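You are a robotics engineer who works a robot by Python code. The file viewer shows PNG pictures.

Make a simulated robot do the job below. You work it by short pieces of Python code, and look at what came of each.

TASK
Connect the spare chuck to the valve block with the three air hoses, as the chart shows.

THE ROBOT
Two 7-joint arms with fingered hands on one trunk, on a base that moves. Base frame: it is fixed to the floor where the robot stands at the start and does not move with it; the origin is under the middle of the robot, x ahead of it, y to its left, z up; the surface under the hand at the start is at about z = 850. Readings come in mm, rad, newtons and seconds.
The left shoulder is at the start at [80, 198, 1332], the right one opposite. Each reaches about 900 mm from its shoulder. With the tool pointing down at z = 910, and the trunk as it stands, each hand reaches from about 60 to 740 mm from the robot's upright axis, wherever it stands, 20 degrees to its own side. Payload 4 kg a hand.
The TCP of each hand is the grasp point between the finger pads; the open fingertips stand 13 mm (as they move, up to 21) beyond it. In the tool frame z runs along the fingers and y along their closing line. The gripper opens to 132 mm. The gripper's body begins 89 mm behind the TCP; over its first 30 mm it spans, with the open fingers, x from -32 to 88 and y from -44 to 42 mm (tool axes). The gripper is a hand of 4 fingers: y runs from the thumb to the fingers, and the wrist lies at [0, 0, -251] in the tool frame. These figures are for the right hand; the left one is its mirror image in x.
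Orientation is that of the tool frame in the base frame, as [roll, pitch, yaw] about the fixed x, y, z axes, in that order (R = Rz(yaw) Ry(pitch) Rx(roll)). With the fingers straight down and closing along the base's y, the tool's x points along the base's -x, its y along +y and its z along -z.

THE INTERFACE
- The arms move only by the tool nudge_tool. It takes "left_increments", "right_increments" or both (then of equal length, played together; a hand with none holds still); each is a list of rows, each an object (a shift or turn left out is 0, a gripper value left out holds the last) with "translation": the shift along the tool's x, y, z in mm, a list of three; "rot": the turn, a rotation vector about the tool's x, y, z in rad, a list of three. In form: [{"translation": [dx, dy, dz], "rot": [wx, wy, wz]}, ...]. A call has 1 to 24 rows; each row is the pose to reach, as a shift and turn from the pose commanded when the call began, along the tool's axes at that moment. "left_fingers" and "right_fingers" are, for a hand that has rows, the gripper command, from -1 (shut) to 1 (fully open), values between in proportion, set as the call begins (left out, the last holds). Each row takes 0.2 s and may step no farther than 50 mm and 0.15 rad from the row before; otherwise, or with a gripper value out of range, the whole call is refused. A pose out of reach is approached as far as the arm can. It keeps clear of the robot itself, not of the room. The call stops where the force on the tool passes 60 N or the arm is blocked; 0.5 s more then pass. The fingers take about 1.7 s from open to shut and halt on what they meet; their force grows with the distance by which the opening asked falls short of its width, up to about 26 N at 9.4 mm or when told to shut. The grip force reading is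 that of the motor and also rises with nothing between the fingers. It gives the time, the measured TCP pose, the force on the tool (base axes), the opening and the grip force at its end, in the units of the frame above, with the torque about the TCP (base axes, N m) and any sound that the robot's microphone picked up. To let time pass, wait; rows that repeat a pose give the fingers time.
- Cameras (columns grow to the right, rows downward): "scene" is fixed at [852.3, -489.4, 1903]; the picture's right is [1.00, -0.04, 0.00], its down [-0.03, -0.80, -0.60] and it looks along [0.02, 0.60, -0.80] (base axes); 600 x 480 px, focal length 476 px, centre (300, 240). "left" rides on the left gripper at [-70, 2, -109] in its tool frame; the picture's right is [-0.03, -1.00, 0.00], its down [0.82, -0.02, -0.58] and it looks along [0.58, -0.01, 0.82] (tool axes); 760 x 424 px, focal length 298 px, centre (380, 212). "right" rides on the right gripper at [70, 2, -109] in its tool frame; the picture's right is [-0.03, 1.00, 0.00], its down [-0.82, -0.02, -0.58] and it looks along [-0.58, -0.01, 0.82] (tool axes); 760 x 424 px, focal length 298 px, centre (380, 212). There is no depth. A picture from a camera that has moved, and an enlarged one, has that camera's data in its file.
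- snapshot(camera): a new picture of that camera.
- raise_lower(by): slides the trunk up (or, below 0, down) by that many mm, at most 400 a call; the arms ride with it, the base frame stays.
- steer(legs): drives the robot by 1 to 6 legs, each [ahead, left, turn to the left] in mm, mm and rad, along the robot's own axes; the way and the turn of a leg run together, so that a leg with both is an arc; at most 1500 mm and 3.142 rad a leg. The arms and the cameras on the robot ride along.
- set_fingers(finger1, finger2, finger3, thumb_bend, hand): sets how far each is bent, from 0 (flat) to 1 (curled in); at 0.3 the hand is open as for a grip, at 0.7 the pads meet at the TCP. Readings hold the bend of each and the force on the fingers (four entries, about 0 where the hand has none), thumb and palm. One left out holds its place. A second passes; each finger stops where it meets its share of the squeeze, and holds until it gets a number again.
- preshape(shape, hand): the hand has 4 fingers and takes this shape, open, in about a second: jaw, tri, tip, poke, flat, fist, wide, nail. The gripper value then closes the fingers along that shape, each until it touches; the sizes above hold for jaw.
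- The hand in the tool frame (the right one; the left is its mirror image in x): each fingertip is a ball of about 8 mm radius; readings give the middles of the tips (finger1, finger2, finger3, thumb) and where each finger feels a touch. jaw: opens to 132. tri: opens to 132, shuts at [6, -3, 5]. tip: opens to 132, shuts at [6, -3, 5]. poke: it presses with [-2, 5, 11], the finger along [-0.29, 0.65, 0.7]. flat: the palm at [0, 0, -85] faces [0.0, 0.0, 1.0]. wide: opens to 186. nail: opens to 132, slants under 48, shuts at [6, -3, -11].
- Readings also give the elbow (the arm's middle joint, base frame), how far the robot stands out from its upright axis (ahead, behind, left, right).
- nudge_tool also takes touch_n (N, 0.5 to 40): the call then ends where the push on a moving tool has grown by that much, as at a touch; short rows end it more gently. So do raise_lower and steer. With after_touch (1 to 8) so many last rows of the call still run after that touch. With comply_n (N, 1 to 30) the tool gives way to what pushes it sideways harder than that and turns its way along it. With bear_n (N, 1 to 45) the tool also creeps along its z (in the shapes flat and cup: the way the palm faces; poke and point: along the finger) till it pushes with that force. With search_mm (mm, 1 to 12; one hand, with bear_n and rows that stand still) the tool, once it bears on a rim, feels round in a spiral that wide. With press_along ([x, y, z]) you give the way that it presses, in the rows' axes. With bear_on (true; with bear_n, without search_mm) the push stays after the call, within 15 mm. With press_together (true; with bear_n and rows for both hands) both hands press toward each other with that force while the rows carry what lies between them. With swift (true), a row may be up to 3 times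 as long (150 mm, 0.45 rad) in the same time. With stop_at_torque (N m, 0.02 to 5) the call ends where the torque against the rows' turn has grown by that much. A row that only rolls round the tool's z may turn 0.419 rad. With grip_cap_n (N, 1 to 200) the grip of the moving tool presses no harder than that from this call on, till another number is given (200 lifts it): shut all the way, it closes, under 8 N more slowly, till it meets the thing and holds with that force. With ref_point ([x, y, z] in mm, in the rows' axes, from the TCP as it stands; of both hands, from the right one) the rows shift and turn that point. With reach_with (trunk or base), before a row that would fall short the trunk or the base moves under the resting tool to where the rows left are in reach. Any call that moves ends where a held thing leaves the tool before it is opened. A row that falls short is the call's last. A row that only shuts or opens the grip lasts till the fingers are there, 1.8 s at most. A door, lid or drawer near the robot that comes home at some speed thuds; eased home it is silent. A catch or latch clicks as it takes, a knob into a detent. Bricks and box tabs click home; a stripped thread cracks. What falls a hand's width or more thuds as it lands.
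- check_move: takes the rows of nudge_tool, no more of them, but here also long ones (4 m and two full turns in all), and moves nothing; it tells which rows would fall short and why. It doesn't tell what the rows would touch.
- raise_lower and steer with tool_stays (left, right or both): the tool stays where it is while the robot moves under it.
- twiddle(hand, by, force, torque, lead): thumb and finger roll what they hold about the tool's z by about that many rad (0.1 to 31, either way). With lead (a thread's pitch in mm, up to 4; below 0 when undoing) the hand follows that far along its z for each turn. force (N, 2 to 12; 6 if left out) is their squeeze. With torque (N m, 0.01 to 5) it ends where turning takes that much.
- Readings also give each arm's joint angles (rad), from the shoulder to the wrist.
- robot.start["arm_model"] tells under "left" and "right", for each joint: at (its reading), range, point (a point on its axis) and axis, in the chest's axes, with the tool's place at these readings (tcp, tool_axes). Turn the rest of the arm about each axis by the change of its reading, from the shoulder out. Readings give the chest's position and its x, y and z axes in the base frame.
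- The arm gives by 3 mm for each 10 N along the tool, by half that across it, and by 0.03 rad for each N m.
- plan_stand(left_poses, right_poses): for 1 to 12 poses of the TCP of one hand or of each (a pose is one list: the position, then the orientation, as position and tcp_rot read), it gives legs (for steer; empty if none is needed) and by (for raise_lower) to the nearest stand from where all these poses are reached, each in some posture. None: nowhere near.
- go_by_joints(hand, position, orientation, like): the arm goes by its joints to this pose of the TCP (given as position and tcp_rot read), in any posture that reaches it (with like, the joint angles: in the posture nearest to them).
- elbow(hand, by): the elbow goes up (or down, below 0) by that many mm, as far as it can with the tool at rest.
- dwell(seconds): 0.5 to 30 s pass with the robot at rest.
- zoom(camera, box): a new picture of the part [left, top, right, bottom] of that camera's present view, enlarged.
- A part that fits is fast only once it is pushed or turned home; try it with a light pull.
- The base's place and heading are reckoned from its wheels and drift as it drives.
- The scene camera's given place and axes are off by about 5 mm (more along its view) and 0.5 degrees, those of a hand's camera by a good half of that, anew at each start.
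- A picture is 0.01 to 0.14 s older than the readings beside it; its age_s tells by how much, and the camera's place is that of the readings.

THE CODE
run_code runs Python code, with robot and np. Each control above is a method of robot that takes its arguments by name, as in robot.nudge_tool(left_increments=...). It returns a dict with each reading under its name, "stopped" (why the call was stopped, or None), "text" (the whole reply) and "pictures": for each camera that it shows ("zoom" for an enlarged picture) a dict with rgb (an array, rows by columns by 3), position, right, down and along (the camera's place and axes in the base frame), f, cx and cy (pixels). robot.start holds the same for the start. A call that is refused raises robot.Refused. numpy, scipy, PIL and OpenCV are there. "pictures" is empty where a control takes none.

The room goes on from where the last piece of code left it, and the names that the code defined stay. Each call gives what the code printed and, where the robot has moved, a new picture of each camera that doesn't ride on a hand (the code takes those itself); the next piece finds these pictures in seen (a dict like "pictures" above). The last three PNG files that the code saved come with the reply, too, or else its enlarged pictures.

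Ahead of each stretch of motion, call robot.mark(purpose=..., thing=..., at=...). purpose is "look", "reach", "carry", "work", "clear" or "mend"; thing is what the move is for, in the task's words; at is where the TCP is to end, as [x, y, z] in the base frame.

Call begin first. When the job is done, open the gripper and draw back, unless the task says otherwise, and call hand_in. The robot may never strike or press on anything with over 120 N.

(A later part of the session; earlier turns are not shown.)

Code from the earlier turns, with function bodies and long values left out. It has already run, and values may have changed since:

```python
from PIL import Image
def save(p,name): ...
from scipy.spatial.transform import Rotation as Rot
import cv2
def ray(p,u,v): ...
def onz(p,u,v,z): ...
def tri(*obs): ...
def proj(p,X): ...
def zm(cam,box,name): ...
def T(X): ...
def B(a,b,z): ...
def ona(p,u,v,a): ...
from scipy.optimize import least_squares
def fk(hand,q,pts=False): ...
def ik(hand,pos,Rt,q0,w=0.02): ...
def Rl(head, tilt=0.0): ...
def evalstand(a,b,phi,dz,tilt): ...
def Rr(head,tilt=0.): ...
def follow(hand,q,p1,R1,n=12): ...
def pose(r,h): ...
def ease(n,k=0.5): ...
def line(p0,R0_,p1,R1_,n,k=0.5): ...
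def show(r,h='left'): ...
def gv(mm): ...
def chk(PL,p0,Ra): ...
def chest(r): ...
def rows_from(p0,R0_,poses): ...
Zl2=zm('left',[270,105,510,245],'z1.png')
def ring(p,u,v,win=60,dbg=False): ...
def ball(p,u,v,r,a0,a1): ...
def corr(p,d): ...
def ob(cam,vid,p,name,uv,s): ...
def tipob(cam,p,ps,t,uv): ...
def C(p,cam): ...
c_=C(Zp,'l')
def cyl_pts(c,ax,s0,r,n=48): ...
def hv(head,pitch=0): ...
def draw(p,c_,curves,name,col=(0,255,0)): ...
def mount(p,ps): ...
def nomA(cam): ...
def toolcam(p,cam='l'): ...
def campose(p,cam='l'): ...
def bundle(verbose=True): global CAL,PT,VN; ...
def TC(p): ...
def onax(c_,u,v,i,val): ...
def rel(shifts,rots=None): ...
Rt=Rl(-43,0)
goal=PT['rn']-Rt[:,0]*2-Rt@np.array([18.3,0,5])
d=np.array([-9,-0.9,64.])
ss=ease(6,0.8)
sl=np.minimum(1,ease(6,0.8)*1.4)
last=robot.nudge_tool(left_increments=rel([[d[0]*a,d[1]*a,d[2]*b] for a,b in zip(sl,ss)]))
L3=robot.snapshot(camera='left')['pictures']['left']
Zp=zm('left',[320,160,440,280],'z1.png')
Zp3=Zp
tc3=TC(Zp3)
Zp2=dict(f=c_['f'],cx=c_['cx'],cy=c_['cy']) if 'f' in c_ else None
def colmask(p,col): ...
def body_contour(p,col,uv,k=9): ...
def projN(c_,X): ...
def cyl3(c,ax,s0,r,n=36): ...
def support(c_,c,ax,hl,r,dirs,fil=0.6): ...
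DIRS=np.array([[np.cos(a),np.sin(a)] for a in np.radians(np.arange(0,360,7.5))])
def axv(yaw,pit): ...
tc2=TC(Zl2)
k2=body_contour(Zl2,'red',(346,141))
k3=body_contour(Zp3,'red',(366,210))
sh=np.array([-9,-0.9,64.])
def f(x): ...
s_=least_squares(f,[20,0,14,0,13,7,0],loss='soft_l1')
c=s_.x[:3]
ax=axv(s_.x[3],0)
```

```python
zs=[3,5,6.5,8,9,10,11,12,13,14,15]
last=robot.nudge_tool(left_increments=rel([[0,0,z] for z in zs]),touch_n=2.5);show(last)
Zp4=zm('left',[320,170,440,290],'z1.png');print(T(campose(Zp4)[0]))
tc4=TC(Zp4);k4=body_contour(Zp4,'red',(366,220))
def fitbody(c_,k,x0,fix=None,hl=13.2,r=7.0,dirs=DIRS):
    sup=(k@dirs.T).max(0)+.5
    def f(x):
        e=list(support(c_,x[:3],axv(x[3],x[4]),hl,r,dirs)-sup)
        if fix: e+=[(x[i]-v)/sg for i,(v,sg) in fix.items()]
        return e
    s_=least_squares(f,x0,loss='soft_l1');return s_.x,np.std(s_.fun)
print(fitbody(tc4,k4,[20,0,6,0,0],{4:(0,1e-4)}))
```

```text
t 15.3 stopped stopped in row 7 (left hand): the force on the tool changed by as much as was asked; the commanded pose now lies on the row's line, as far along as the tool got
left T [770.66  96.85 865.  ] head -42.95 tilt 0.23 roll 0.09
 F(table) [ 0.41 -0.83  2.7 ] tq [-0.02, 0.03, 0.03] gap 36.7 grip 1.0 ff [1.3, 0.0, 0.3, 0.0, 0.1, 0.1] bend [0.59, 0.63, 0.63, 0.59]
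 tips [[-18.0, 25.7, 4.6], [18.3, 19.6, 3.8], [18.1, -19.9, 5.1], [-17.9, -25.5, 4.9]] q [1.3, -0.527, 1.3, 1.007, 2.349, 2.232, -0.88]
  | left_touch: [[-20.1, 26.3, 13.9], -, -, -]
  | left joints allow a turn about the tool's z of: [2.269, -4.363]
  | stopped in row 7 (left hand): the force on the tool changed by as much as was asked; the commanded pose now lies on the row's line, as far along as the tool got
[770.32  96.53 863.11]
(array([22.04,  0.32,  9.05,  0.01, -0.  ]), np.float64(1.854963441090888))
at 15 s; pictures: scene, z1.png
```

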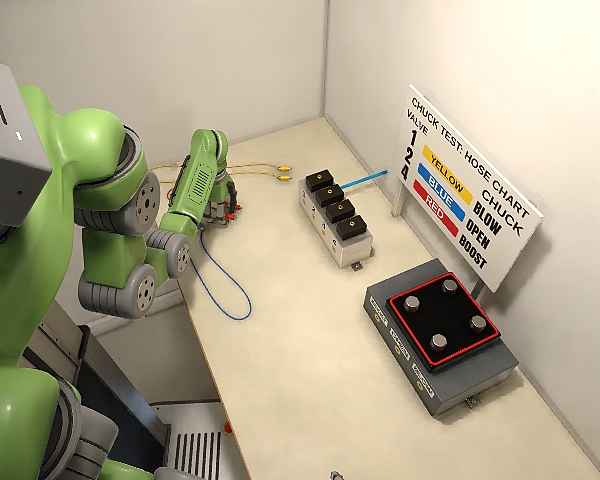

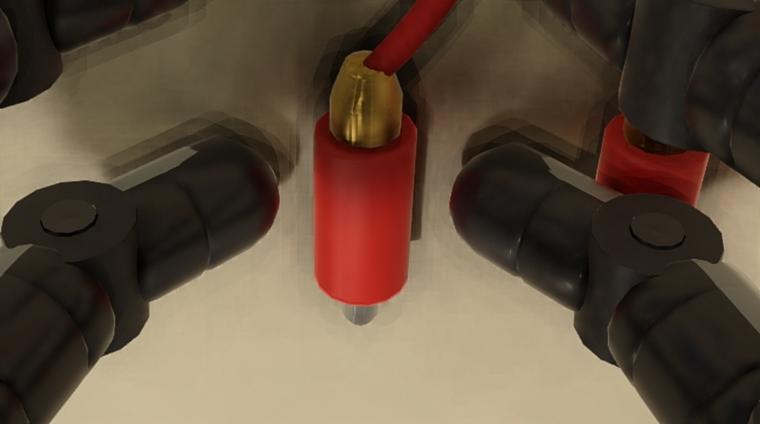

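```python
robot.mark(purpose='reach',thing='red air hose',at=last['left_position'])
last=robot.set_fingers(finger2=0.72,finger3=0.72,hand='left');show(last)
Zp5=zm('left',[320,170,440,290],'z1.png')
```

```text
t 16.1 stopped None
left T [769.32  96.77 864.4 ] head -42.95 tilt 0.34 roll -0.03
 F(table) [-0.   -0.76  2.7 ] tq [0.0, -0.05, 0.0] gap 36.8 grip 6.5 ff [0.0, 6.8, 6.7, 0.1, 0.0, 0.0] bend [0.59, 0.67, 0.67, 0.59]
 tips [[-18.0, 25.7, 4.6], [18.1, 11.9, 5.6], [17.7, -13.1, 6.1], [-17.9, -25.5, 4.9]] q [1.302, -0.531, 1.302, 1.012, 2.351, 2.232, -0.88]
  | left_mean force: [0.17, 0.27, 2.76]
  | left_touch: [-, [18.7, 7.4, 8.4], [17.8, -6.4, 7.0], -]
  | right_mean force: [0.13, 0.27, 0.02]
at 16 s; pictures: scene, z1.png
```

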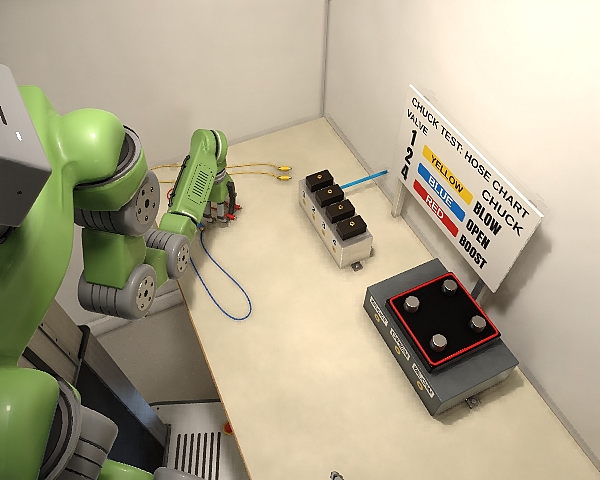

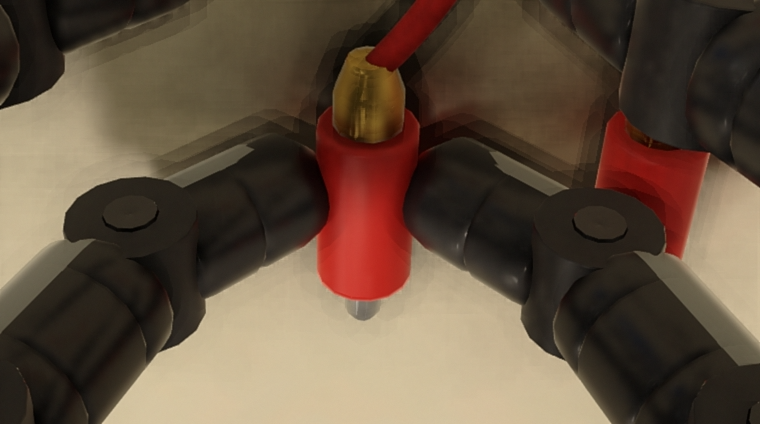

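```python
last=robot.dwell(seconds=0.6);show(last)
```

```text
t 16.7 stopped None
left T [769.32  96.77 864.4 ] head -42.95 tilt 0.34 roll -0.03
 F(table) [0.04 0.85 4.  ] tq [0.0, -0.05, 0.01] gap 36.8 grip 6.6 ff [0.1, 7.0, 6.9, 0.0, 0.0, 0.0] bend [0.59, 0.67, 0.67, 0.59]
 tips [[-18.0, 25.7, 4.6], [18.1, 11.9, 5.6], [17.7, -13.1, 6.1], [-17.9, -25.5, 4.9]] q [1.302, -0.531, 1.302, 1.012, 2.351, 2.234, -0.88]
  | left_mean force: [-0.14, 0.39, 2.98]
  | left_touch: [-, [17.9, 7.2, 8.6], [17.6, -5.7, 8.2], -]
  | right_mean force: [-0.15, -0.14, -0.27]
at 17 s; pictures: scene
```

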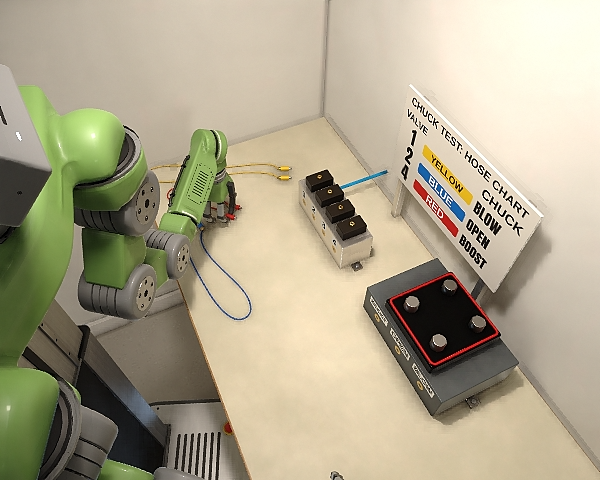

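```python
last=robot.nudge_tool(left_increments=rel([[0,0,-0.5]]*3),left_fingers=gv(3.5));show(last)
Zp5=zm('left',[320,130,440,290],'z1.png')
```

```text
t 18.8 stopped None
left T [768.73  94.63 865.4 ] head -42.95 tilt 0.34 roll 0.09
 F(table) [-0.18  0.84  3.1 ] tq [0.0, -0.05, -0.01] gap 3.4 grip 0.1 ff [0.0, 4.9, 2.7, 0.1, 0.0, 0.0] bend [0.69, 0.66, 0.67, 0.69]
 tips [[-18.2, 10.2, 4.7], [18.0, 13.4, 6.0], [17.7, -13.1, 6.1], [-18.5, -9.5, 5.1]] q [1.3, -0.534, 1.306, 1.012, 2.349, 2.236, -0.881]
  | left_mean force: [0.26, -0.22, 2.03]
  | left_touch: [-, [16.7, 8.8, 9.9], [18.6, -6.0, 8.1], -]
  | right_mean force: [-0.15, -0.13, -0.08]
  | left joints allow a turn about the tool's z of: [2.269, -4.363]
at 19 s; pictures: scene, z1.png
```

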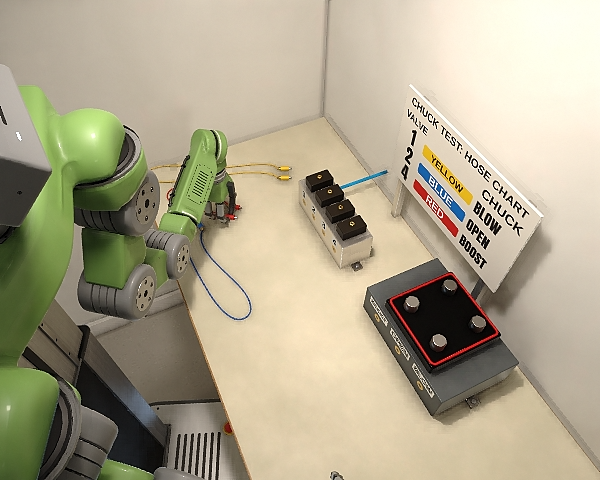

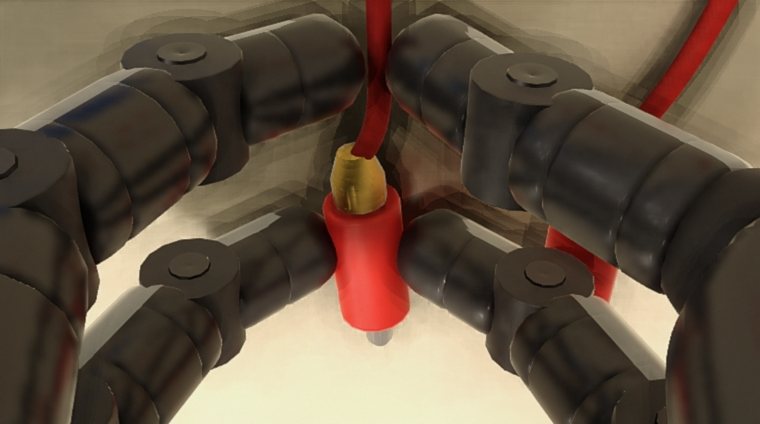

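```python
last=robot.dwell(seconds=0.5);show(last)
last=robot.nudge_tool(left_increments=rel([[0,0,0]]*2),left_fingers=-1);show(last)
Zp5=zm('left',[320,130,440,290],'z1.png')
```

```text
t 19.3 stopped None
left T [768.63  94.67 865.1 ] head -42.95 tilt 0.34 roll 0.09
 F(table) [ 0.5  -0.11  2.1 ] tq [-0.02, -0.05, -0.02] gap 3.5 grip 0.1 ff [0.0, 5.1, 4.0, 0.0, 0.0, 0.0] bend [0.69, 0.67, 0.67, 0.69]
 tips [[-18.2, 10.2, 4.7], [18.0, 13.4, 6.0], [17.8, -12.3, 5.7], [-18.1, -10.6, 6.3]] q [1.3, -0.534, 1.306, 1.014, 2.349, 2.236, -0.881]
  | left_mean force: [-0.16, -0.06, 2.29]
  | left_touch: [-, [16.3, 8.2, 8.2], [19.4, -5.7, 6.9], -]
  | right_mean force: [-0.39, -0.15, -0.37]
t 20.5 stopped None
left T [768.61  94.35 865.  ] head -42.95 tilt 0.23 roll 0.09
 F(table) [-0.03 -0.32  2.5 ] tq [-0.04, -0.02, 0.0] gap 0.1 grip 25.6 ff [0.0, 23.8, 21.4, 0.0, 0.0, 0.1] bend [0.7, 0.68, 0.69, 0.7]
 tips [[-17.8, 6.6, 6.2], [17.8, 11.9, 5.5], [18.1, -11.2, 5.2], [-18.3, -7.6, 5.9]] q [1.3, -0.534, 1.306, 1.012, 2.347, 2.236, -0.881]
  | left_mean force: [-0.34, -0.21, 3.24]
  | left_touch: [-, [17.6, 7.2, 6.2], [19.6, -6.5, 7.3], -]
  | right_mean force: [0.07, 0.1, 0.26]
  | left joints allow a turn about the tool's z of: [2.269, -4.363]
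at 20 s; pictures: scene, z1.png
```

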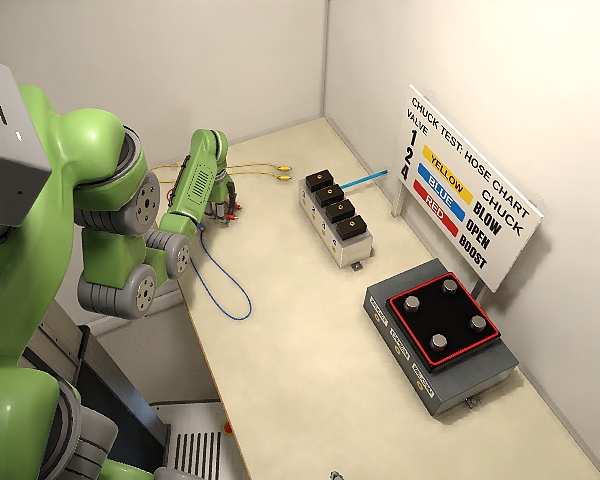

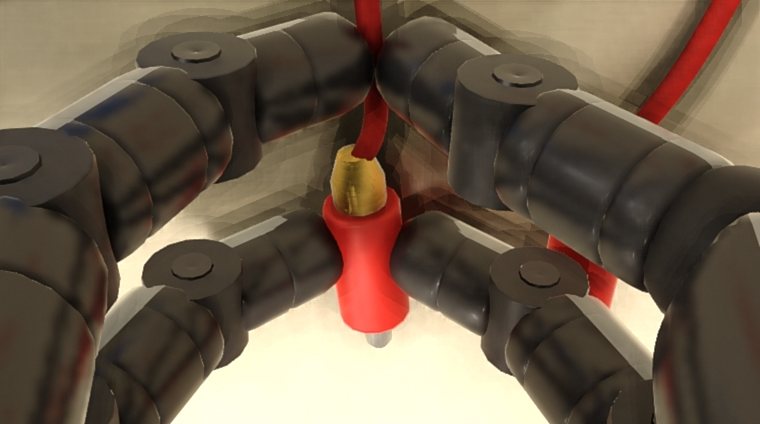

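```python
tc5=TC(Zp5);k5=body_contour(Zp5,'red',(370,290))
print(k5.min(0),k5.max(0))
x,e=fitbody(tc5,k5,[20,0,6,0,0],{4:(0,1e-4),2:(6.8,1e-2)},hl=13.0,r=6.9);print(x,np.degrees(x[3:]),e)
ax=axv(x[3],x[4]);draw(Zp5,tc5,[cyl3(x[:3],ax,-13,6.9),cyl3(x[:3],ax,13,6.9),cyl3(x[:3],ax,20.5,2.5)],'z1.png')
L4=robot.snapshot(camera='left')['pictures']['left']; save(L4,'l.png')
a=zm('scene',[195,180,255,235],'z2.png')
```

```text
[322.5 187.5] [407.5 332.5]
[19.83  0.18  6.8  -0.12  0.  ] [-7.02  0.  ] 2.0014070456755553
at 20 s; pictures: z1.png, l.png, z2.png
```

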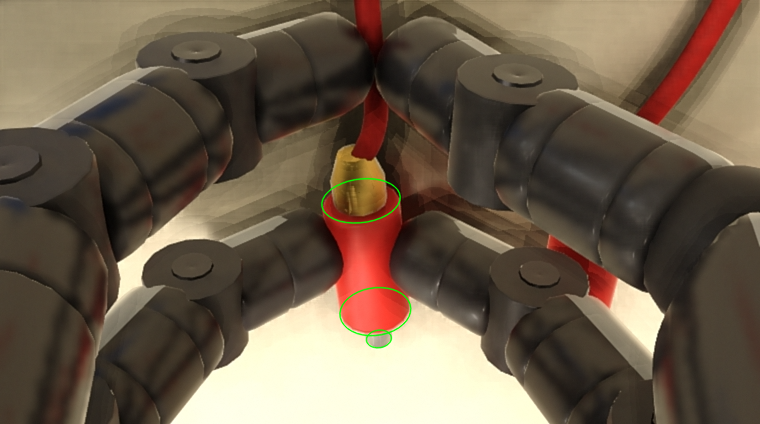

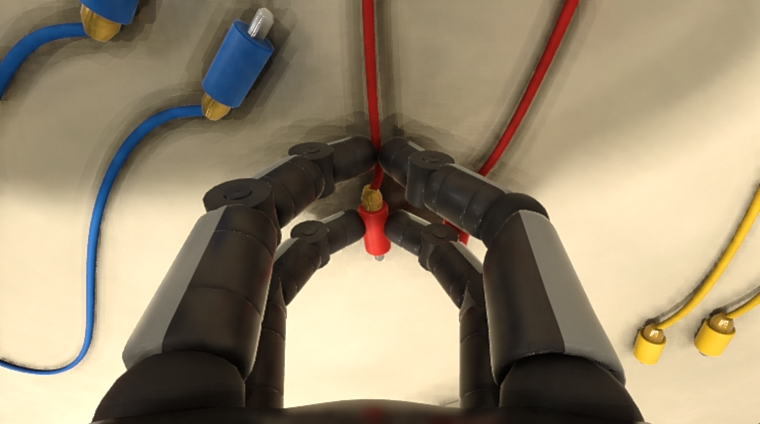

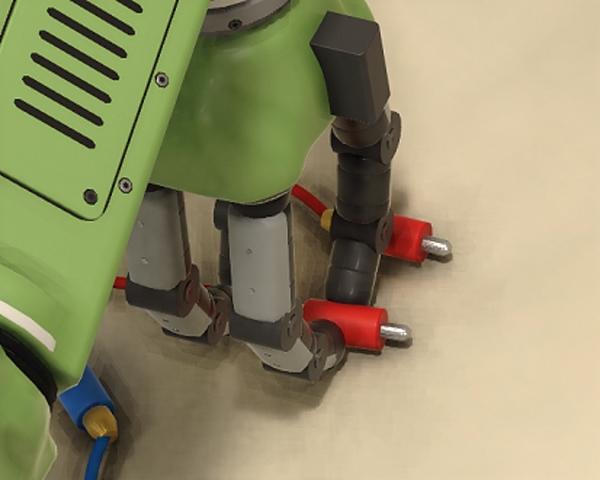

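```python
from scipy.interpolate import PchipInterpolator
def cur():
    p,R=pose(last,'left');p2,R2_=campose(robot.snapshot(camera='left')['pictures']['left'])
    return (p+p2)/2,Rot.from_matrix([R,R2_]).mean().as_matrix()
def path(p0,R0_,wps,R1_,n,k=0.7,rspan=(0.0,1.0),turn=None):
    P=np.array([p0]+list(wps));d=np.r_[0,np.cumsum(np.linalg.norm(np.diff(P,axis=0),axis=1)**0.8)];d/=d[-1]
    f=PchipInterpolator(d,np.array([T(x) for x in P]));u=np.linspace(0,1,600);Q=f(u);L=np.r_[0,np.cumsum(np.linalg.norm(np.diff(Q,axis=0),axis=1))]
    w=Rot.from_matrix(R1_@R0_.T).as_rotvec()
    if turn is not None and np.sign(w[2])!=np.sign(turn): w=w-2*np.pi*w/np.linalg.norm(w)
    out=[]
    for i,s_ in enumerate(ease(n,k)):
        q=f(np.interp(s_*L[-1],L,u));t=np.clip(((i+1)/n-rspan[0])/(rspan[1]-rspan[0]),0,1);t=0.75*t+0.25*(3*t*t-2*t**3)
        out.append((B(*q),Rot.from_rotvec(w*t).as_matrix()@R0_))
    return out
def go(p0,R0_,PL,dry=False,**kw):
    rows=rows_from(p0,R0_,PL)
    st_=np.diff(np.array([[0,0,0]]+[r_['translation'] for r_ in rows]),axis=0);sr=np.diff(np.array([[0,0,0]]+[r_['rot'] for r_ in rows]),axis=0)
    t=robot.check_move(left_increments=rows)['text'].split('\n')[0]
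    print('max step',np.linalg.norm(st_,axis=1).max().round(1),np.linalg.norm(sr,axis=1).max().round(3),t)
    if dry or 'fall short' in t: return None
    global last
    last=robot.nudge_tool(left_increments=rows,**kw);show(last);return last
TIPS=23.5
PH=-0.31
def prepose(port,c,ax,gap,mis=0.0,tilt=0.0):
    yaw=np.degrees(np.arctan2(ax[1],ax[0]));R=Rl(PH+yaw+mis,tilt)
    return PT[port]-hv(PH)*gap-R@(c+ax*TIPS),R
c_in=np.array([19.8,0.2,6.8]);ax_in=axv(np.radians(-7),0)
p1,R1_=prepose('boost',c_in,ax_in,18,mis=2);print(T(p1))
p0,Ra=cur();t0=T(p0)
PL=path(p0,Ra,[B(t0[0]+1,t0[1]-1,892),B(815,40,930),B(885,-140,935),B(908,-340,908),p1],R1_,22,k=0.9,rspan=(0.12,0.9))
print([T(p).round() for p,_ in PL])
robot.mark(purpose='carry',thing='red air hose to chuck port BOOST',at=[float(x) for x in p1])
go(p0,Ra,PL)
L5=robot.snapshot(camera='left')['pictures']['left']; save(L5,'l.png')
Zp6=zm('left',[310,175,450,315],'z1.png')
Zr6=zm('right',[370,225,470,295],'z2.png')
```

```text
[ 921.29 -387.95  901.32]
[array([769.,  94., 871.]), array([769.,  94., 882.]), array([771.,  92., 898.]), array([782.,  81., 912.]), array([797.,  64., 923.]), array([813.,  43., 930.]), array([829.,  16., 932.]), array([843., -14., 933.]), array([857., -46., 934.]), array([869., -80., 935.]), array([ 880., -115.,  935.]), array([ 887., -151.,  935.]), array([ 892., -187.,  932.]), array([ 895., -221.,  928.]), array([ 898., -254.,  923.]), array([ 901., -285.,  917.]), array([ 904., -312.,  912.]), array([ 907., -336.,  909.]), array([ 912., -357.,  906.]), array([ 916., -372.,  904.]), array([ 920., -383.,  902.]), array([ 921., -388.,  901.])]
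max step 36.7 0.043 every row is in reach
t 25.3 stopped None
left T [ 922.5  -387.37  897.7 ] head -5.54 tilt 0.0 roll -0.15
 F(table) [-0.14  1.69 -0.8 ] tq [0.0, 0.02, 0.01] gap 0.1 grip 26.1 ff [0.0, 22.4, 21.3, 0.0, 0.0, 0.0] bend [0.7, 0.68, 0.69, 0.7]
 tips [[-17.8, 6.6, 6.2], [18.1, 11.0, 5.5], [18.6, -9.6, 4.7], [-17.9, -7.0, 5.8]] q [-0.086, -0.093, 0.887, 1.157, 2.121, 2.545, 0.935]
  | left_touch: [-, [18.6, 7.2, 7.3], [18.9, -6.4, 7.2], -]
  | left joints allow a turn about the tool's z of: [4.189, -2.269]
at 26 s; pictures: scene, l.png, z1.png, z2.png
```

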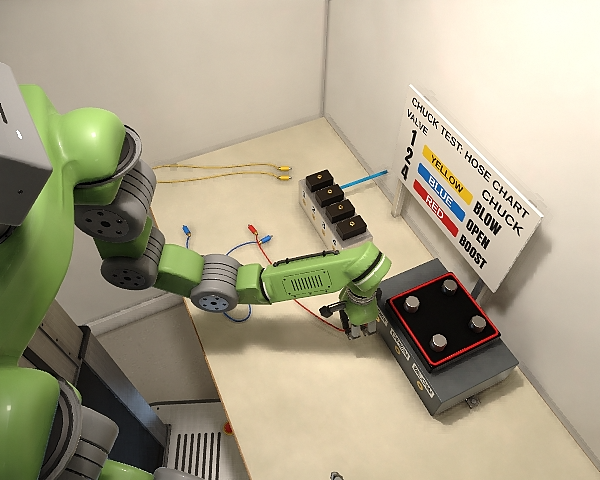

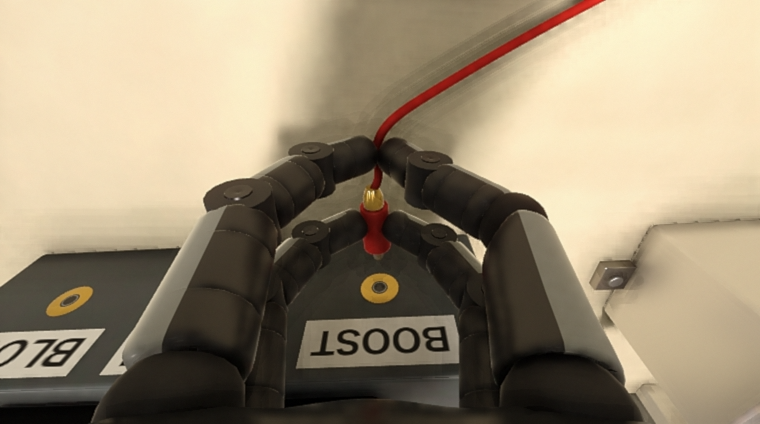

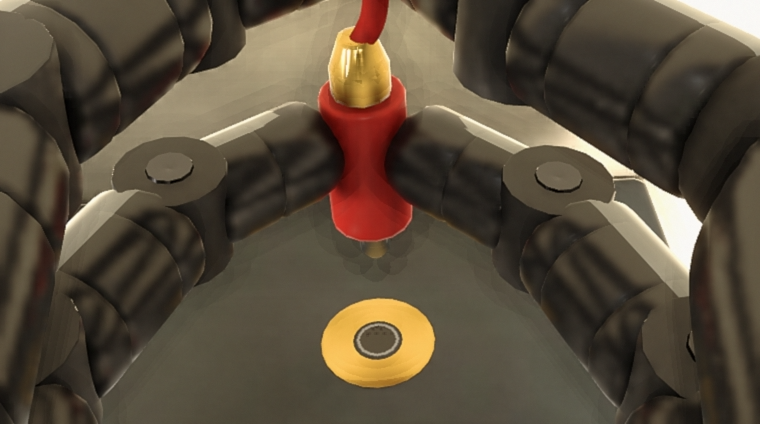

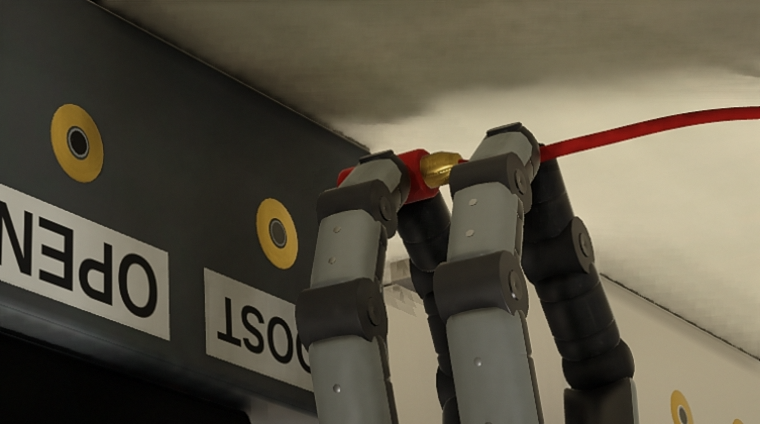

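```python
Zs6=zm('scene',[335,290,405,350],'z1.png')
a=zm('scene',[160,200,360,350],'z2.png')
tc6=TC(Zp6);k6=body_contour(Zp6,'red',(370,200))
x,e=fitbody(tc6,k6,[20,0,6,0,0],{4:(0,1e-4),2:(6.8,1e-2)},hl=13.0,r=6.9);print(x,np.degrees(x[3:]),e)
x,e=fitbody(tc6,k6,[20,0,6,0,0],{2:(6.8,1e-2)},hl=13.0,r=6.9);print(x,np.degrees(x[3:]),e)
uvp=ring(Zp6,378,342,70,True)
print('pred',proj(C(Zp6,'l'),PT['boost']))
print(T(campose(Zp6)[0]))
```

```text
[19.78  0.14  6.8  -0.09  0.  ] [-4.87  0.  ] 1.7936683502003032
[19.75  0.13  6.8  -0.08  0.11] [-4.6   6.37] 1.7624892988703371
378.0 343.1 90.9 116.2
pred [374.67 336.44]
[ 923.54 -385.82  898.29]
at 27 s; pictures: z1.png, z2.png
```

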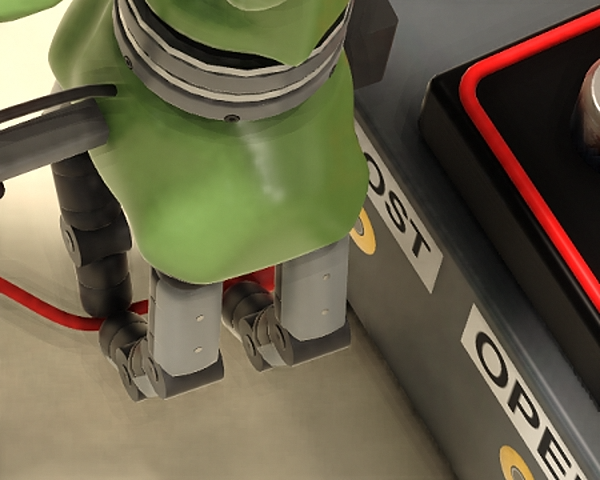

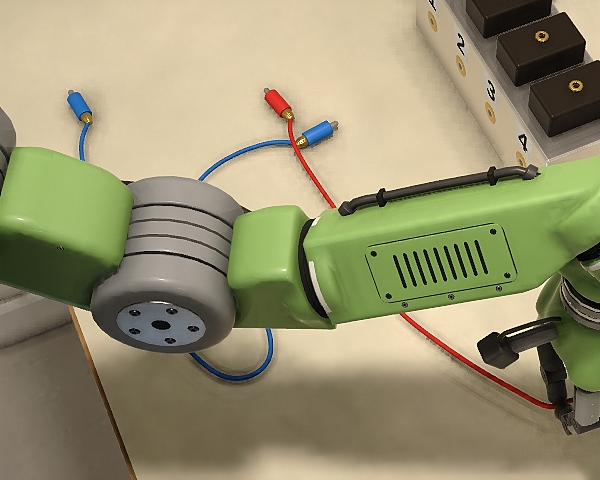

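```python
Zb=zm('left',[20,270,120,330],'z3.png');u=proj(C(Zb,'l'),PT['blow']);uvb=ring(Zb,u[0],u[1],150,True)
ob('l','L5',Zp6,'boost',(378,341.5),1.);ob('l','L5',Zb,'blow',uvb,2.5)
uvr=ring(Zr6,277,233,50,True);uvo=ring(Zr6,77,143,55,True)
ob('r','R2',Zr6,'boost',uvr,1.);ob('r','R2',Zr6,'open',uvo,1.)
s=bundle()
def viewcam(p,cam,vid): return corr(p,CAL[cam]+VN.get(vid,0))
def truetool(p,vid):
    cw=viewcam(p,'l',vid);ct=TC(p)
    Aw=np.c_[cw['right'],cw['down'],cw['along']];At=np.c_[ct['right'],ct['down'],ct['along']]
    R=Aw@At.T;return cw['position']-R@ct['position'],R
def intool(c_,ps):
    p,R=ps;return dict(position=R.T@(c_['position']-p),right=R.T@c_['right'],down=R.T@c_['down'],along=R.T@c_['along'],f=c_['f'],cx=c_['cx'],cy=c_['cy'])
ps=truetool(Zp6,'L5');print('tool',T(ps[0]),'port in tool',ps[1].T@(PT['boost']-ps[0]))
def model(c,ax): return [cyl3(c,ax,-13,6.9),cyl3(c,ax,13,6.9),cyl3(c,ax,21,2.5),cyl3(c,ax,-24.5,3.3),[c-ax*25,c+ax*23.5]]
c=np.array([19.78,.14,6.8]);ax=axv(np.radians(-4.8),0)
rc=intool(viewcam(Zr6,'r','R2'),ps)
draw(Zr6,rc,model(c,ax)+[cyl3(np.array(t),np.array([1,0,0.]),0,8) for t in last['left_fingertips']],'z1.png');draw(Zp6,tc6,model(c,ax),'z2.png')
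```

```text
378.6 219.4 135.1 366.1
277.1 233.7 40.6 75.1
77.2 143.2 50.7 83.0
cost 22.092988840850357 148 headings [-0.28 -0.3 ] [59.99 89.99]
l [ 1.19 -0.65  0.73] [ 0.18  0.11 -0.14]
r [1.5  1.11 1.48] [-0.23 -0.04 -0.16]
s [ 2.38 -3.18 -0.41] [0.1  0.1  0.19]
v1 [984.87  10.76 894.38]
v2 [984.58 -49.22 894.38]
v3 [ 984.29 -109.21  894.38]
v4 [ 983.99 -169.2   894.38]
boost [ 983.09 -389.18  894.53]
open [ 982.62 -479.17  894.53]
blow [ 982.15 -569.16  894.53]
bA [657.66  88.45 856.53]
bB [697.37  92.9  856.57]
rf [811.09 110.32 856.55]
rn [784.37  81.91 856.55]
yf [1004.87  189.75  856.55]
yn [988.69 154.06 856.55]
L1 [-0.08 -0.02 -0.05] [ 0.01 -0.01 -0.01]
L2 [ 0.17  0.45 -0.7 ] [-0.11  0.09 -0.02]
L5 [-0.21 -0.46 -0.22] [ 0.03 -0.05  0.02]
R1 [ 0.3  -0.4   0.91] [0.03 0.02 0.  ]
R2 [-0.18  0.07 -0.24] [-0.04 -0.03  0.01]
max res 3.069719387104735
tool [ 922.96 -386.09  898.16] port in tool [60.14 -2.75  3.76]
at 27 s; pictures: z3.png, z1.png, z2.png
```

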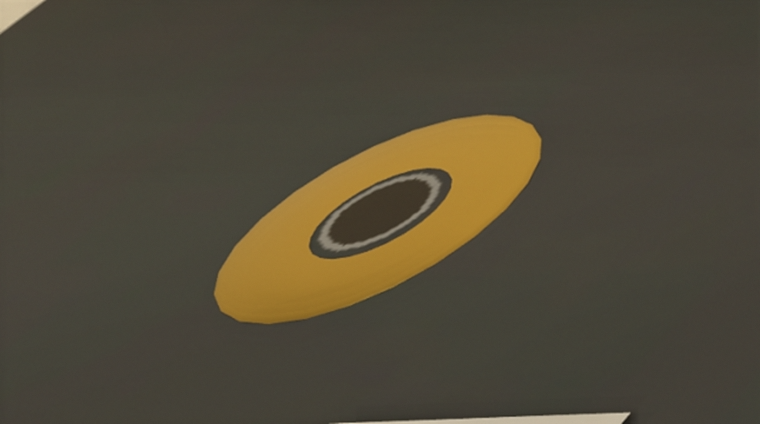

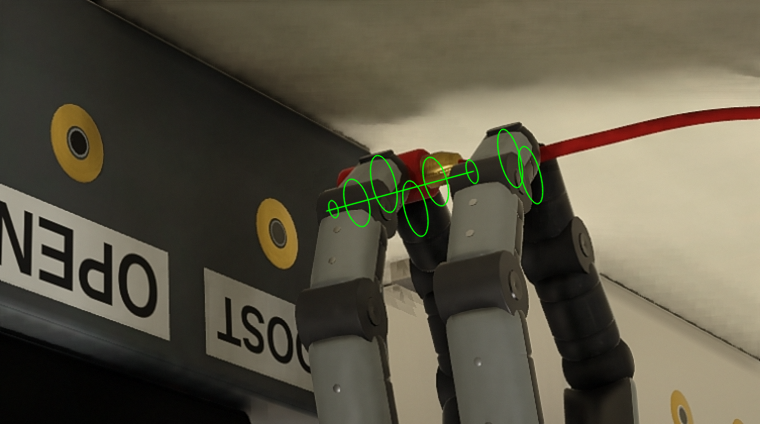

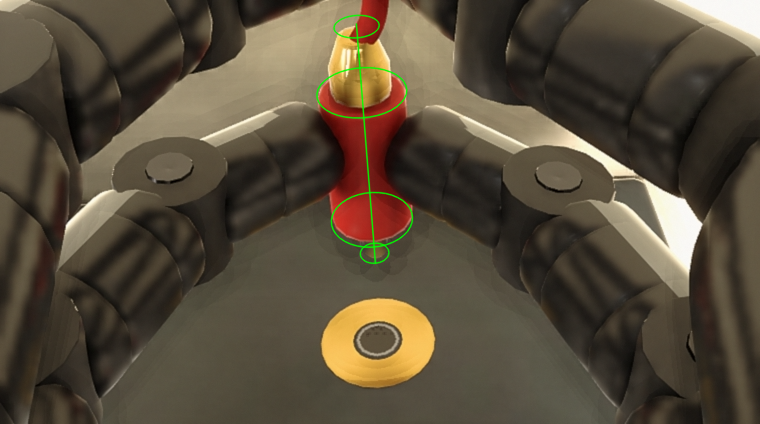

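```python
Zr7=zm('right',[395,235,450,270],'z3.png')
rc7=intool(viewcam(Zr7,'r','R2'),ps)
x,e=fitbody(tc6,k6,[20,0,8,0,0],{4:(0,1e-4)},hl=13.2,r=7.0);print(x,np.degrees(x[3:]),e)
c=x[:3];ax=axv(x[3],x[4])
def model(c,ax): return [cyl3(c,ax,-13.2,7),cyl3(c,ax,13.2,7),cyl3(c,ax,21,2.5),cyl3(c,ax,-24.5,3.3),[c-ax*25,c+ax*23.5]]
def big(p,c_,curves,name,box,k=3):
    im=np.asarray(p['rgb']).astype(np.uint8)[box[1]:box[3],box[0]:box[2]];im=cv2.resize(im,None,fx=k,fy=k,interpolation=cv2.INTER_CUBIC)
    im=np.clip(255*(im/255.)**0.7,0,255).astype(np.uint8)
    for cv in curves:
        q=(projN(c_,np.array(cv))-box[:2])*k-.5;cv2.polylines(im,[np.round(q*16).astype(np.int32)],False,(0,255,0),1,cv2.LINE_AA,4)
    Image.fromarray(im).save(name)
big(Zr6,rc,model(c,ax),'z1.png',[240,110,520,280]);big(Zp6,tc6,model(c,ax),'z2.png',[270,10,480,400],2)
```

```text
[23.82  0.12 12.22 -0.09 -0.  ] [-5.01 -0.  ] 1.6750838263237418
at 27 s; pictures: z3.png, z1.png, z2.png
```

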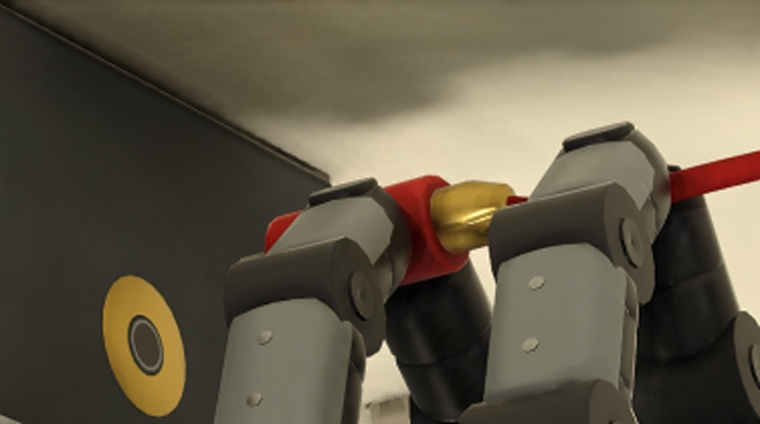

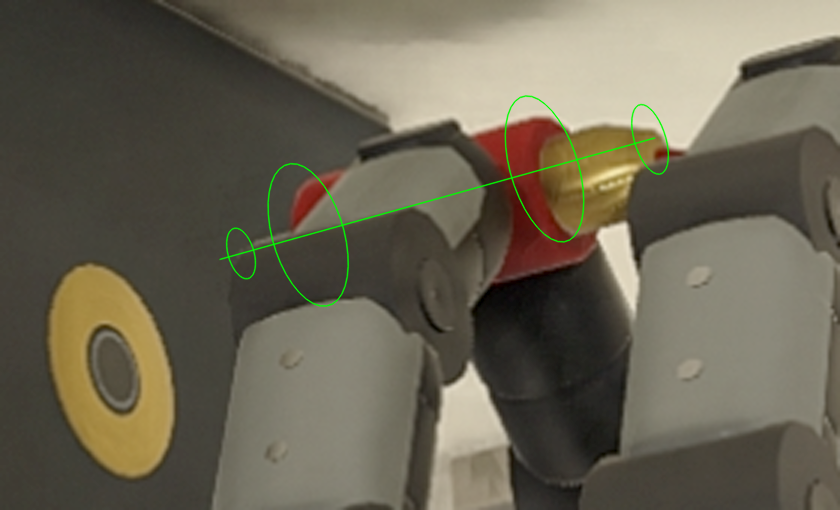

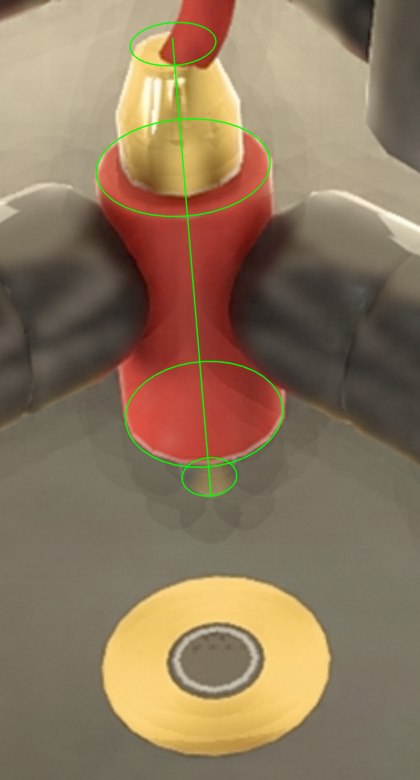

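```python
def edgeres(c_,c,ax,uv,r=7.0):
    o,d=ray(c_,*uv);n=np.cross(d,ax);n/=np.linalg.norm(n);return abs((c-o)@n)-r
def fit2(tc,k,sideobs,x0,hl=13.0,r=6.95,pp=(0,0.05),fil=1.0):
    sup=(k@DIRS.T).max(0)+.5
    def f(x):
        ax=axv(x[3],x[4]);e=list((support(tc,x[:3],ax,hl,r,DIRS,fil)-sup)/4)
        e+=[edgeres(c_,x[:3],ax,uv)/0.2 for c_,uv in sideobs]+[(x[4]-pp[0])/pp[1]]
        return e
    s_=least_squares(f,x0);return s_.x,s_.fun
so=[(rc,(240+u/3,110+v/3)) for u,v in [(480,132),(535,118),(325,174),(497,283),(575,264)]]
x,e=fit2(tc6,k6,so,[21,0,9,-.08,0]);print(x,np.degrees(x[3:]),e[-6:],np.std(e[:-6])*4)
c=x[:3];ax=axv(x[3],x[4])
big(Zr6,rc,model(c,ax),'z1.png',[240,110,520,280]);big(Zp6,tc6,model(c,ax),'z2.png',[270,10,480,400],2)
pt_=ps[1].T@(PT['boost']-ps[0]);pa=ps[1].T@hv(PH)
tip=c+ax*TIPS;d=pt_-tip;print('tip',tip,'port',pt_,'along',d@pa,'off',d-pa*(d@pa),'port axis in tool',pa)
```

```text
[22.22  0.12 10.03 -0.08  0.01] [-4.82  0.5 ] [ 0.13 -0.35  0.35 -0.27  0.16  0.17] 1.6973387042585406
tip [45.64 -1.85 10.23] port [60.14 -2.75  3.76] along 14.510615562584029 off [ 0.05  0.42 -6.5 ] port axis in tool [ 1.   -0.09  0.  ]
at 27 s; pictures: z1.png, z2.png
```

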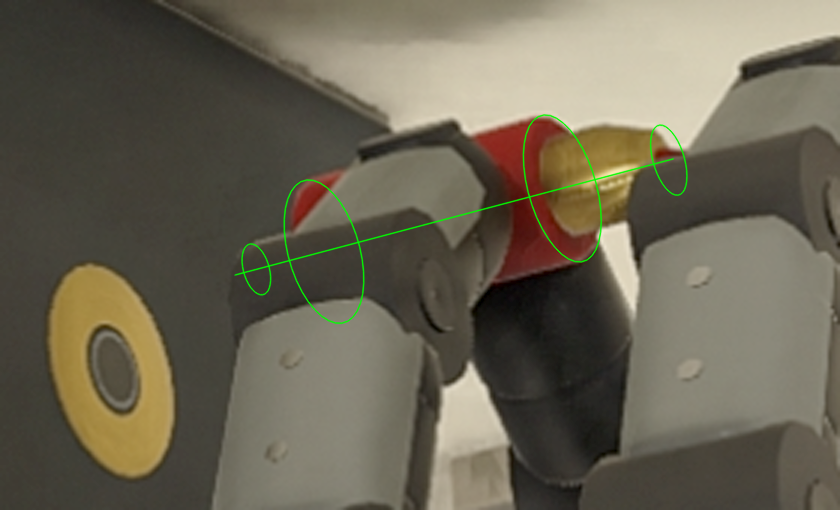

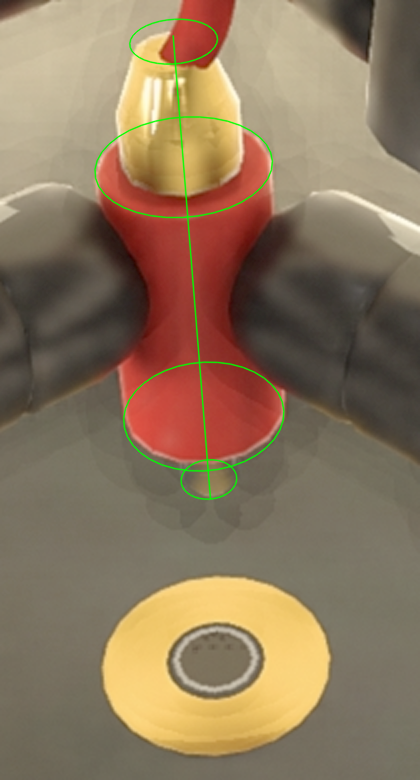

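```python
off=d-pa*(d@pa);fw=d@pa-3
def atT(v): 
    p,R=pose(last,'left');return [float(x) for x in p+R@v]
robot.mark(purpose='carry',thing='red air hose to chuck port BOOST',at=atT(off+pa*fw))
last=robot.nudge_tool(left_increments=rel([off*a+pa*fw*b for a,b in [(.5,.25),(.9,.65),(1,1)]]));show(last)
Zp7=zm('left',[310,175,450,315],'z1.png');Zr8=zm('right',[370,225,470,295],'z2.png')
def ringfit(c_,p,uv0,R=12.0,win=80):
    # outer edge points of the ring, for overlay checks
    return ring(p,uv0[0],uv0[1],win,True)
tc7=TC(Zp7);pt2=pt_-off-pa*fw;print(proj(tc7,pt2))
def portcurves(pt,pa): return [cyl3(pt,pa,0,12),cyl3(pt,pa,0,3.5)]
big(Zp7,tc7,model(c,ax)+portcurves(pt2,pa),'z1.png',[270,10,480,400],2)
ps2=(ps[0]+ps[1]@(off+pa*fw),ps[1]);rc8=intool(viewcam(Zr8,'r','R2'),ps2)
big(Zr8,rc8,model(c,ax)+portcurves(pt2,pa),'z2.png',[220,130,500,300])
```

```text
t 28.5 stopped None
left T [ 934.23 -387.94  904.3 ] head -5.42 tilt -0.06 roll -0.03
 F(table) [0.8  0.09 0.  ] tq [-0.01, 0.03, -0.05] gap 0.1 grip 4.8 ff [0.0, 11.3, 10.6, 0.0, 0.1, 0.0] bend [0.7, 0.68, 0.68, 0.7]
 tips [[-18.3, 8.3, 6.0], [18.7, 11.9, 5.5], [17.7, -11.4, 5.3], [-17.2, -8.3, 7.0]] q [-0.075, -0.052, 0.887, 1.122, 2.115, 2.553, 0.92]
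  | left_touch: [-, [18.2, 6.7, 8.2], [19.3, -5.3, 6.8], -]
  | left joints allow a turn about the tool's z of: [4.189, -2.269]
[376.36 271.45]
at 29 s; pictures: scene, z1.png, z2.png
```

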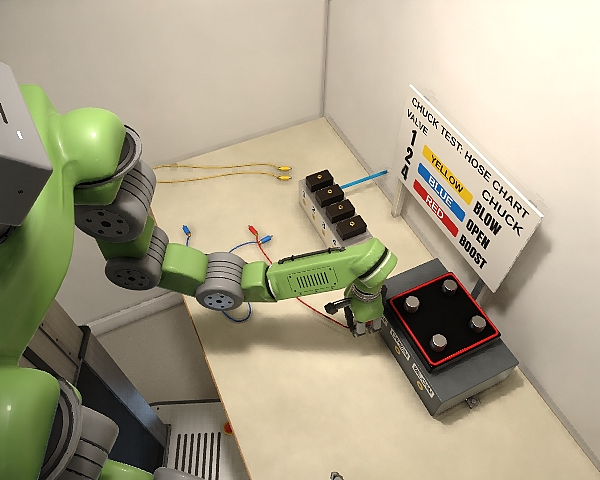

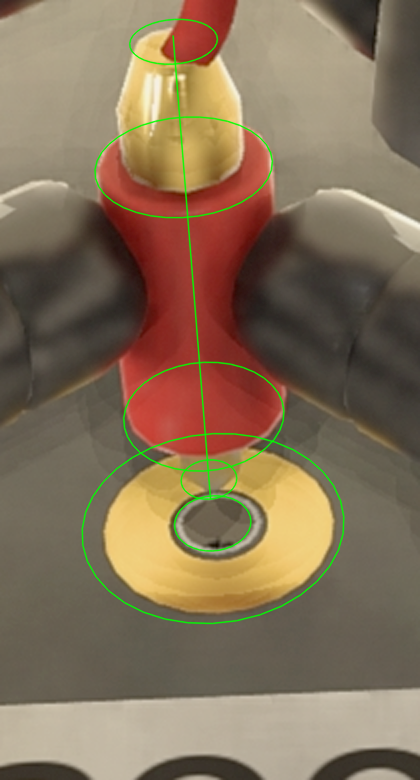

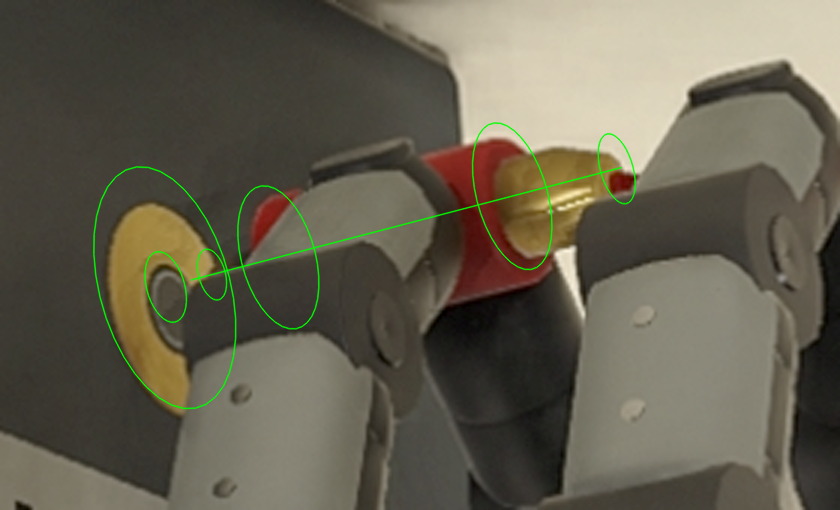

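```python
last=robot.dwell(seconds=0.5);show(last)
robot.mark(purpose='work',thing='red air hose into chuck port BOOST',at=atT(pa*15))
lat=np.array([0,-0.4,0])
last=robot.nudge_tool(left_increments=rel([lat+pa*s_ for s_ in (1.5,3,4.5,6,7.5,9,10.5,12,13,14,15,16)]),left_fingers=-1,touch_n=8);show(last)
Zp8=zm('left',[310,175,450,315],'z1.png');Zr9=zm('right',[370,225,470,295],'z2.png')
```

```text
t 29.2 stopped None
left T [ 934.1 -388.   904.6] head -5.42 tilt 0.06 roll -0.03
 F(table) [0.35 0.07 0.1 ] tq [-0.02, 0.03, 0.0] gap 0.1 grip 4.9 ff [0.0, 7.4, 6.8, 0.0, 0.0, 0.0] bend [0.7, 0.68, 0.68, 0.7]
 tips [[-18.3, 8.3, 6.0], [18.7, 11.9, 5.5], [17.7, -11.4, 5.3], [-17.2, -8.3, 7.0]] q [-0.075, -0.052, 0.887, 1.122, 2.114, 2.553, 0.92]
  | left_mean force: [-0.3, 0.57, -0.07]
  | left_touch: [-, [17.9, 7.2, 8.1], [19.8, -5.7, 7.4], -]
  | right_mean force: [-0.11, -0.18, 0.06]
t 32.1 stopped None
left T [ 948.93 -387.4   904.5 ] head -5.42 tilt 0.06 roll -0.03
 F(table) [ 0.24 -0.21 -0.2 ] tq [0.0, -0.03, 0.0] gap 0.1 grip 20.5 ff [0.0, 0.0, 0.0, 0.0, 0.0, 0.0] bend [0.7, 0.72, 0.72, 0.7]
 tips [[-18.3, 8.3, 6.0], [17.7, 4.9, 2.5], [18.1, -5.4, 3.2], [-18.1, -7.1, 6.1]] q [-0.058, 0.014, 0.846, 1.084, 2.136, 2.525, 0.925]
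  | left joints allow a turn about the tool's z of: [4.189, -2.269]
at 33 s; pictures: scene, z1.png, z2.png
```

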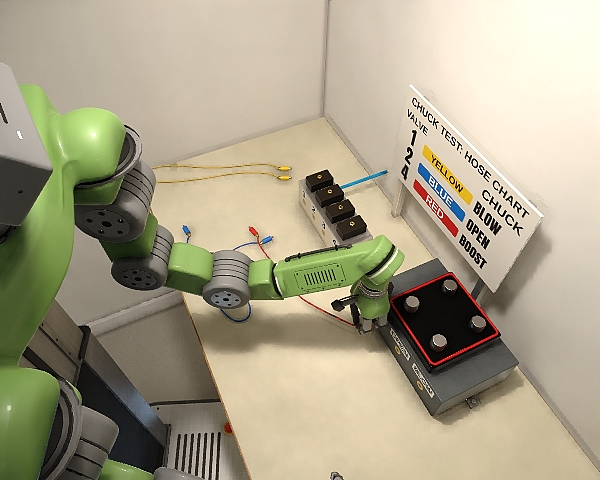

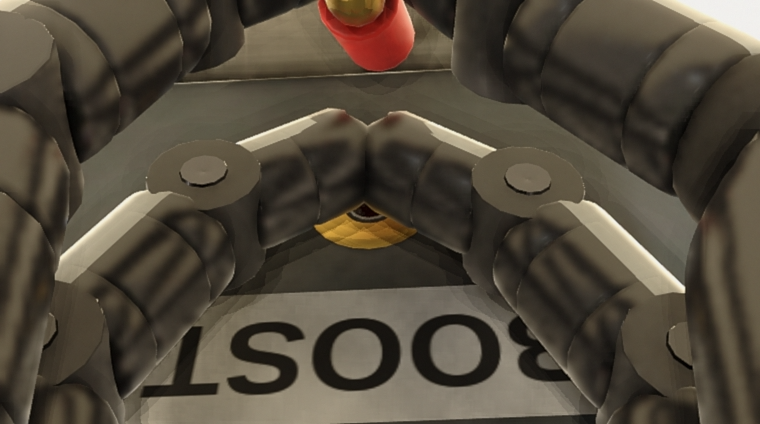

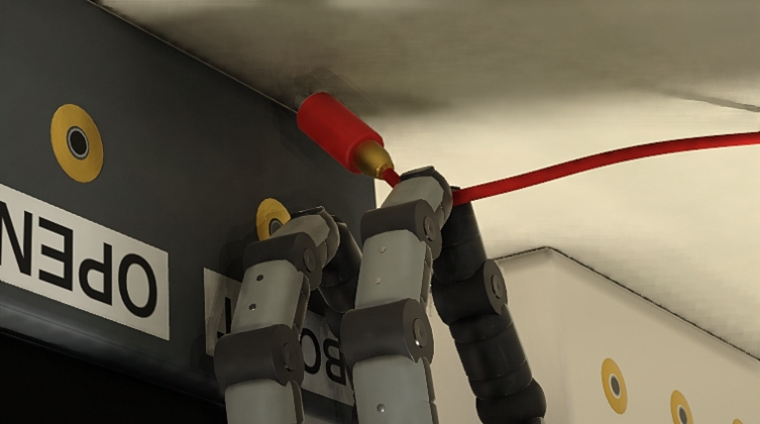

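```python
L6=robot.snapshot(camera='left')['pictures']['left']; save(L6,'l.png')
a=zm('right',[390,220,450,265],'z2.png')
a=zm('left',[320,110,440,230],'z1.png')
```

```text
at 33 s; pictures: l.png, z2.png, z1.png
```

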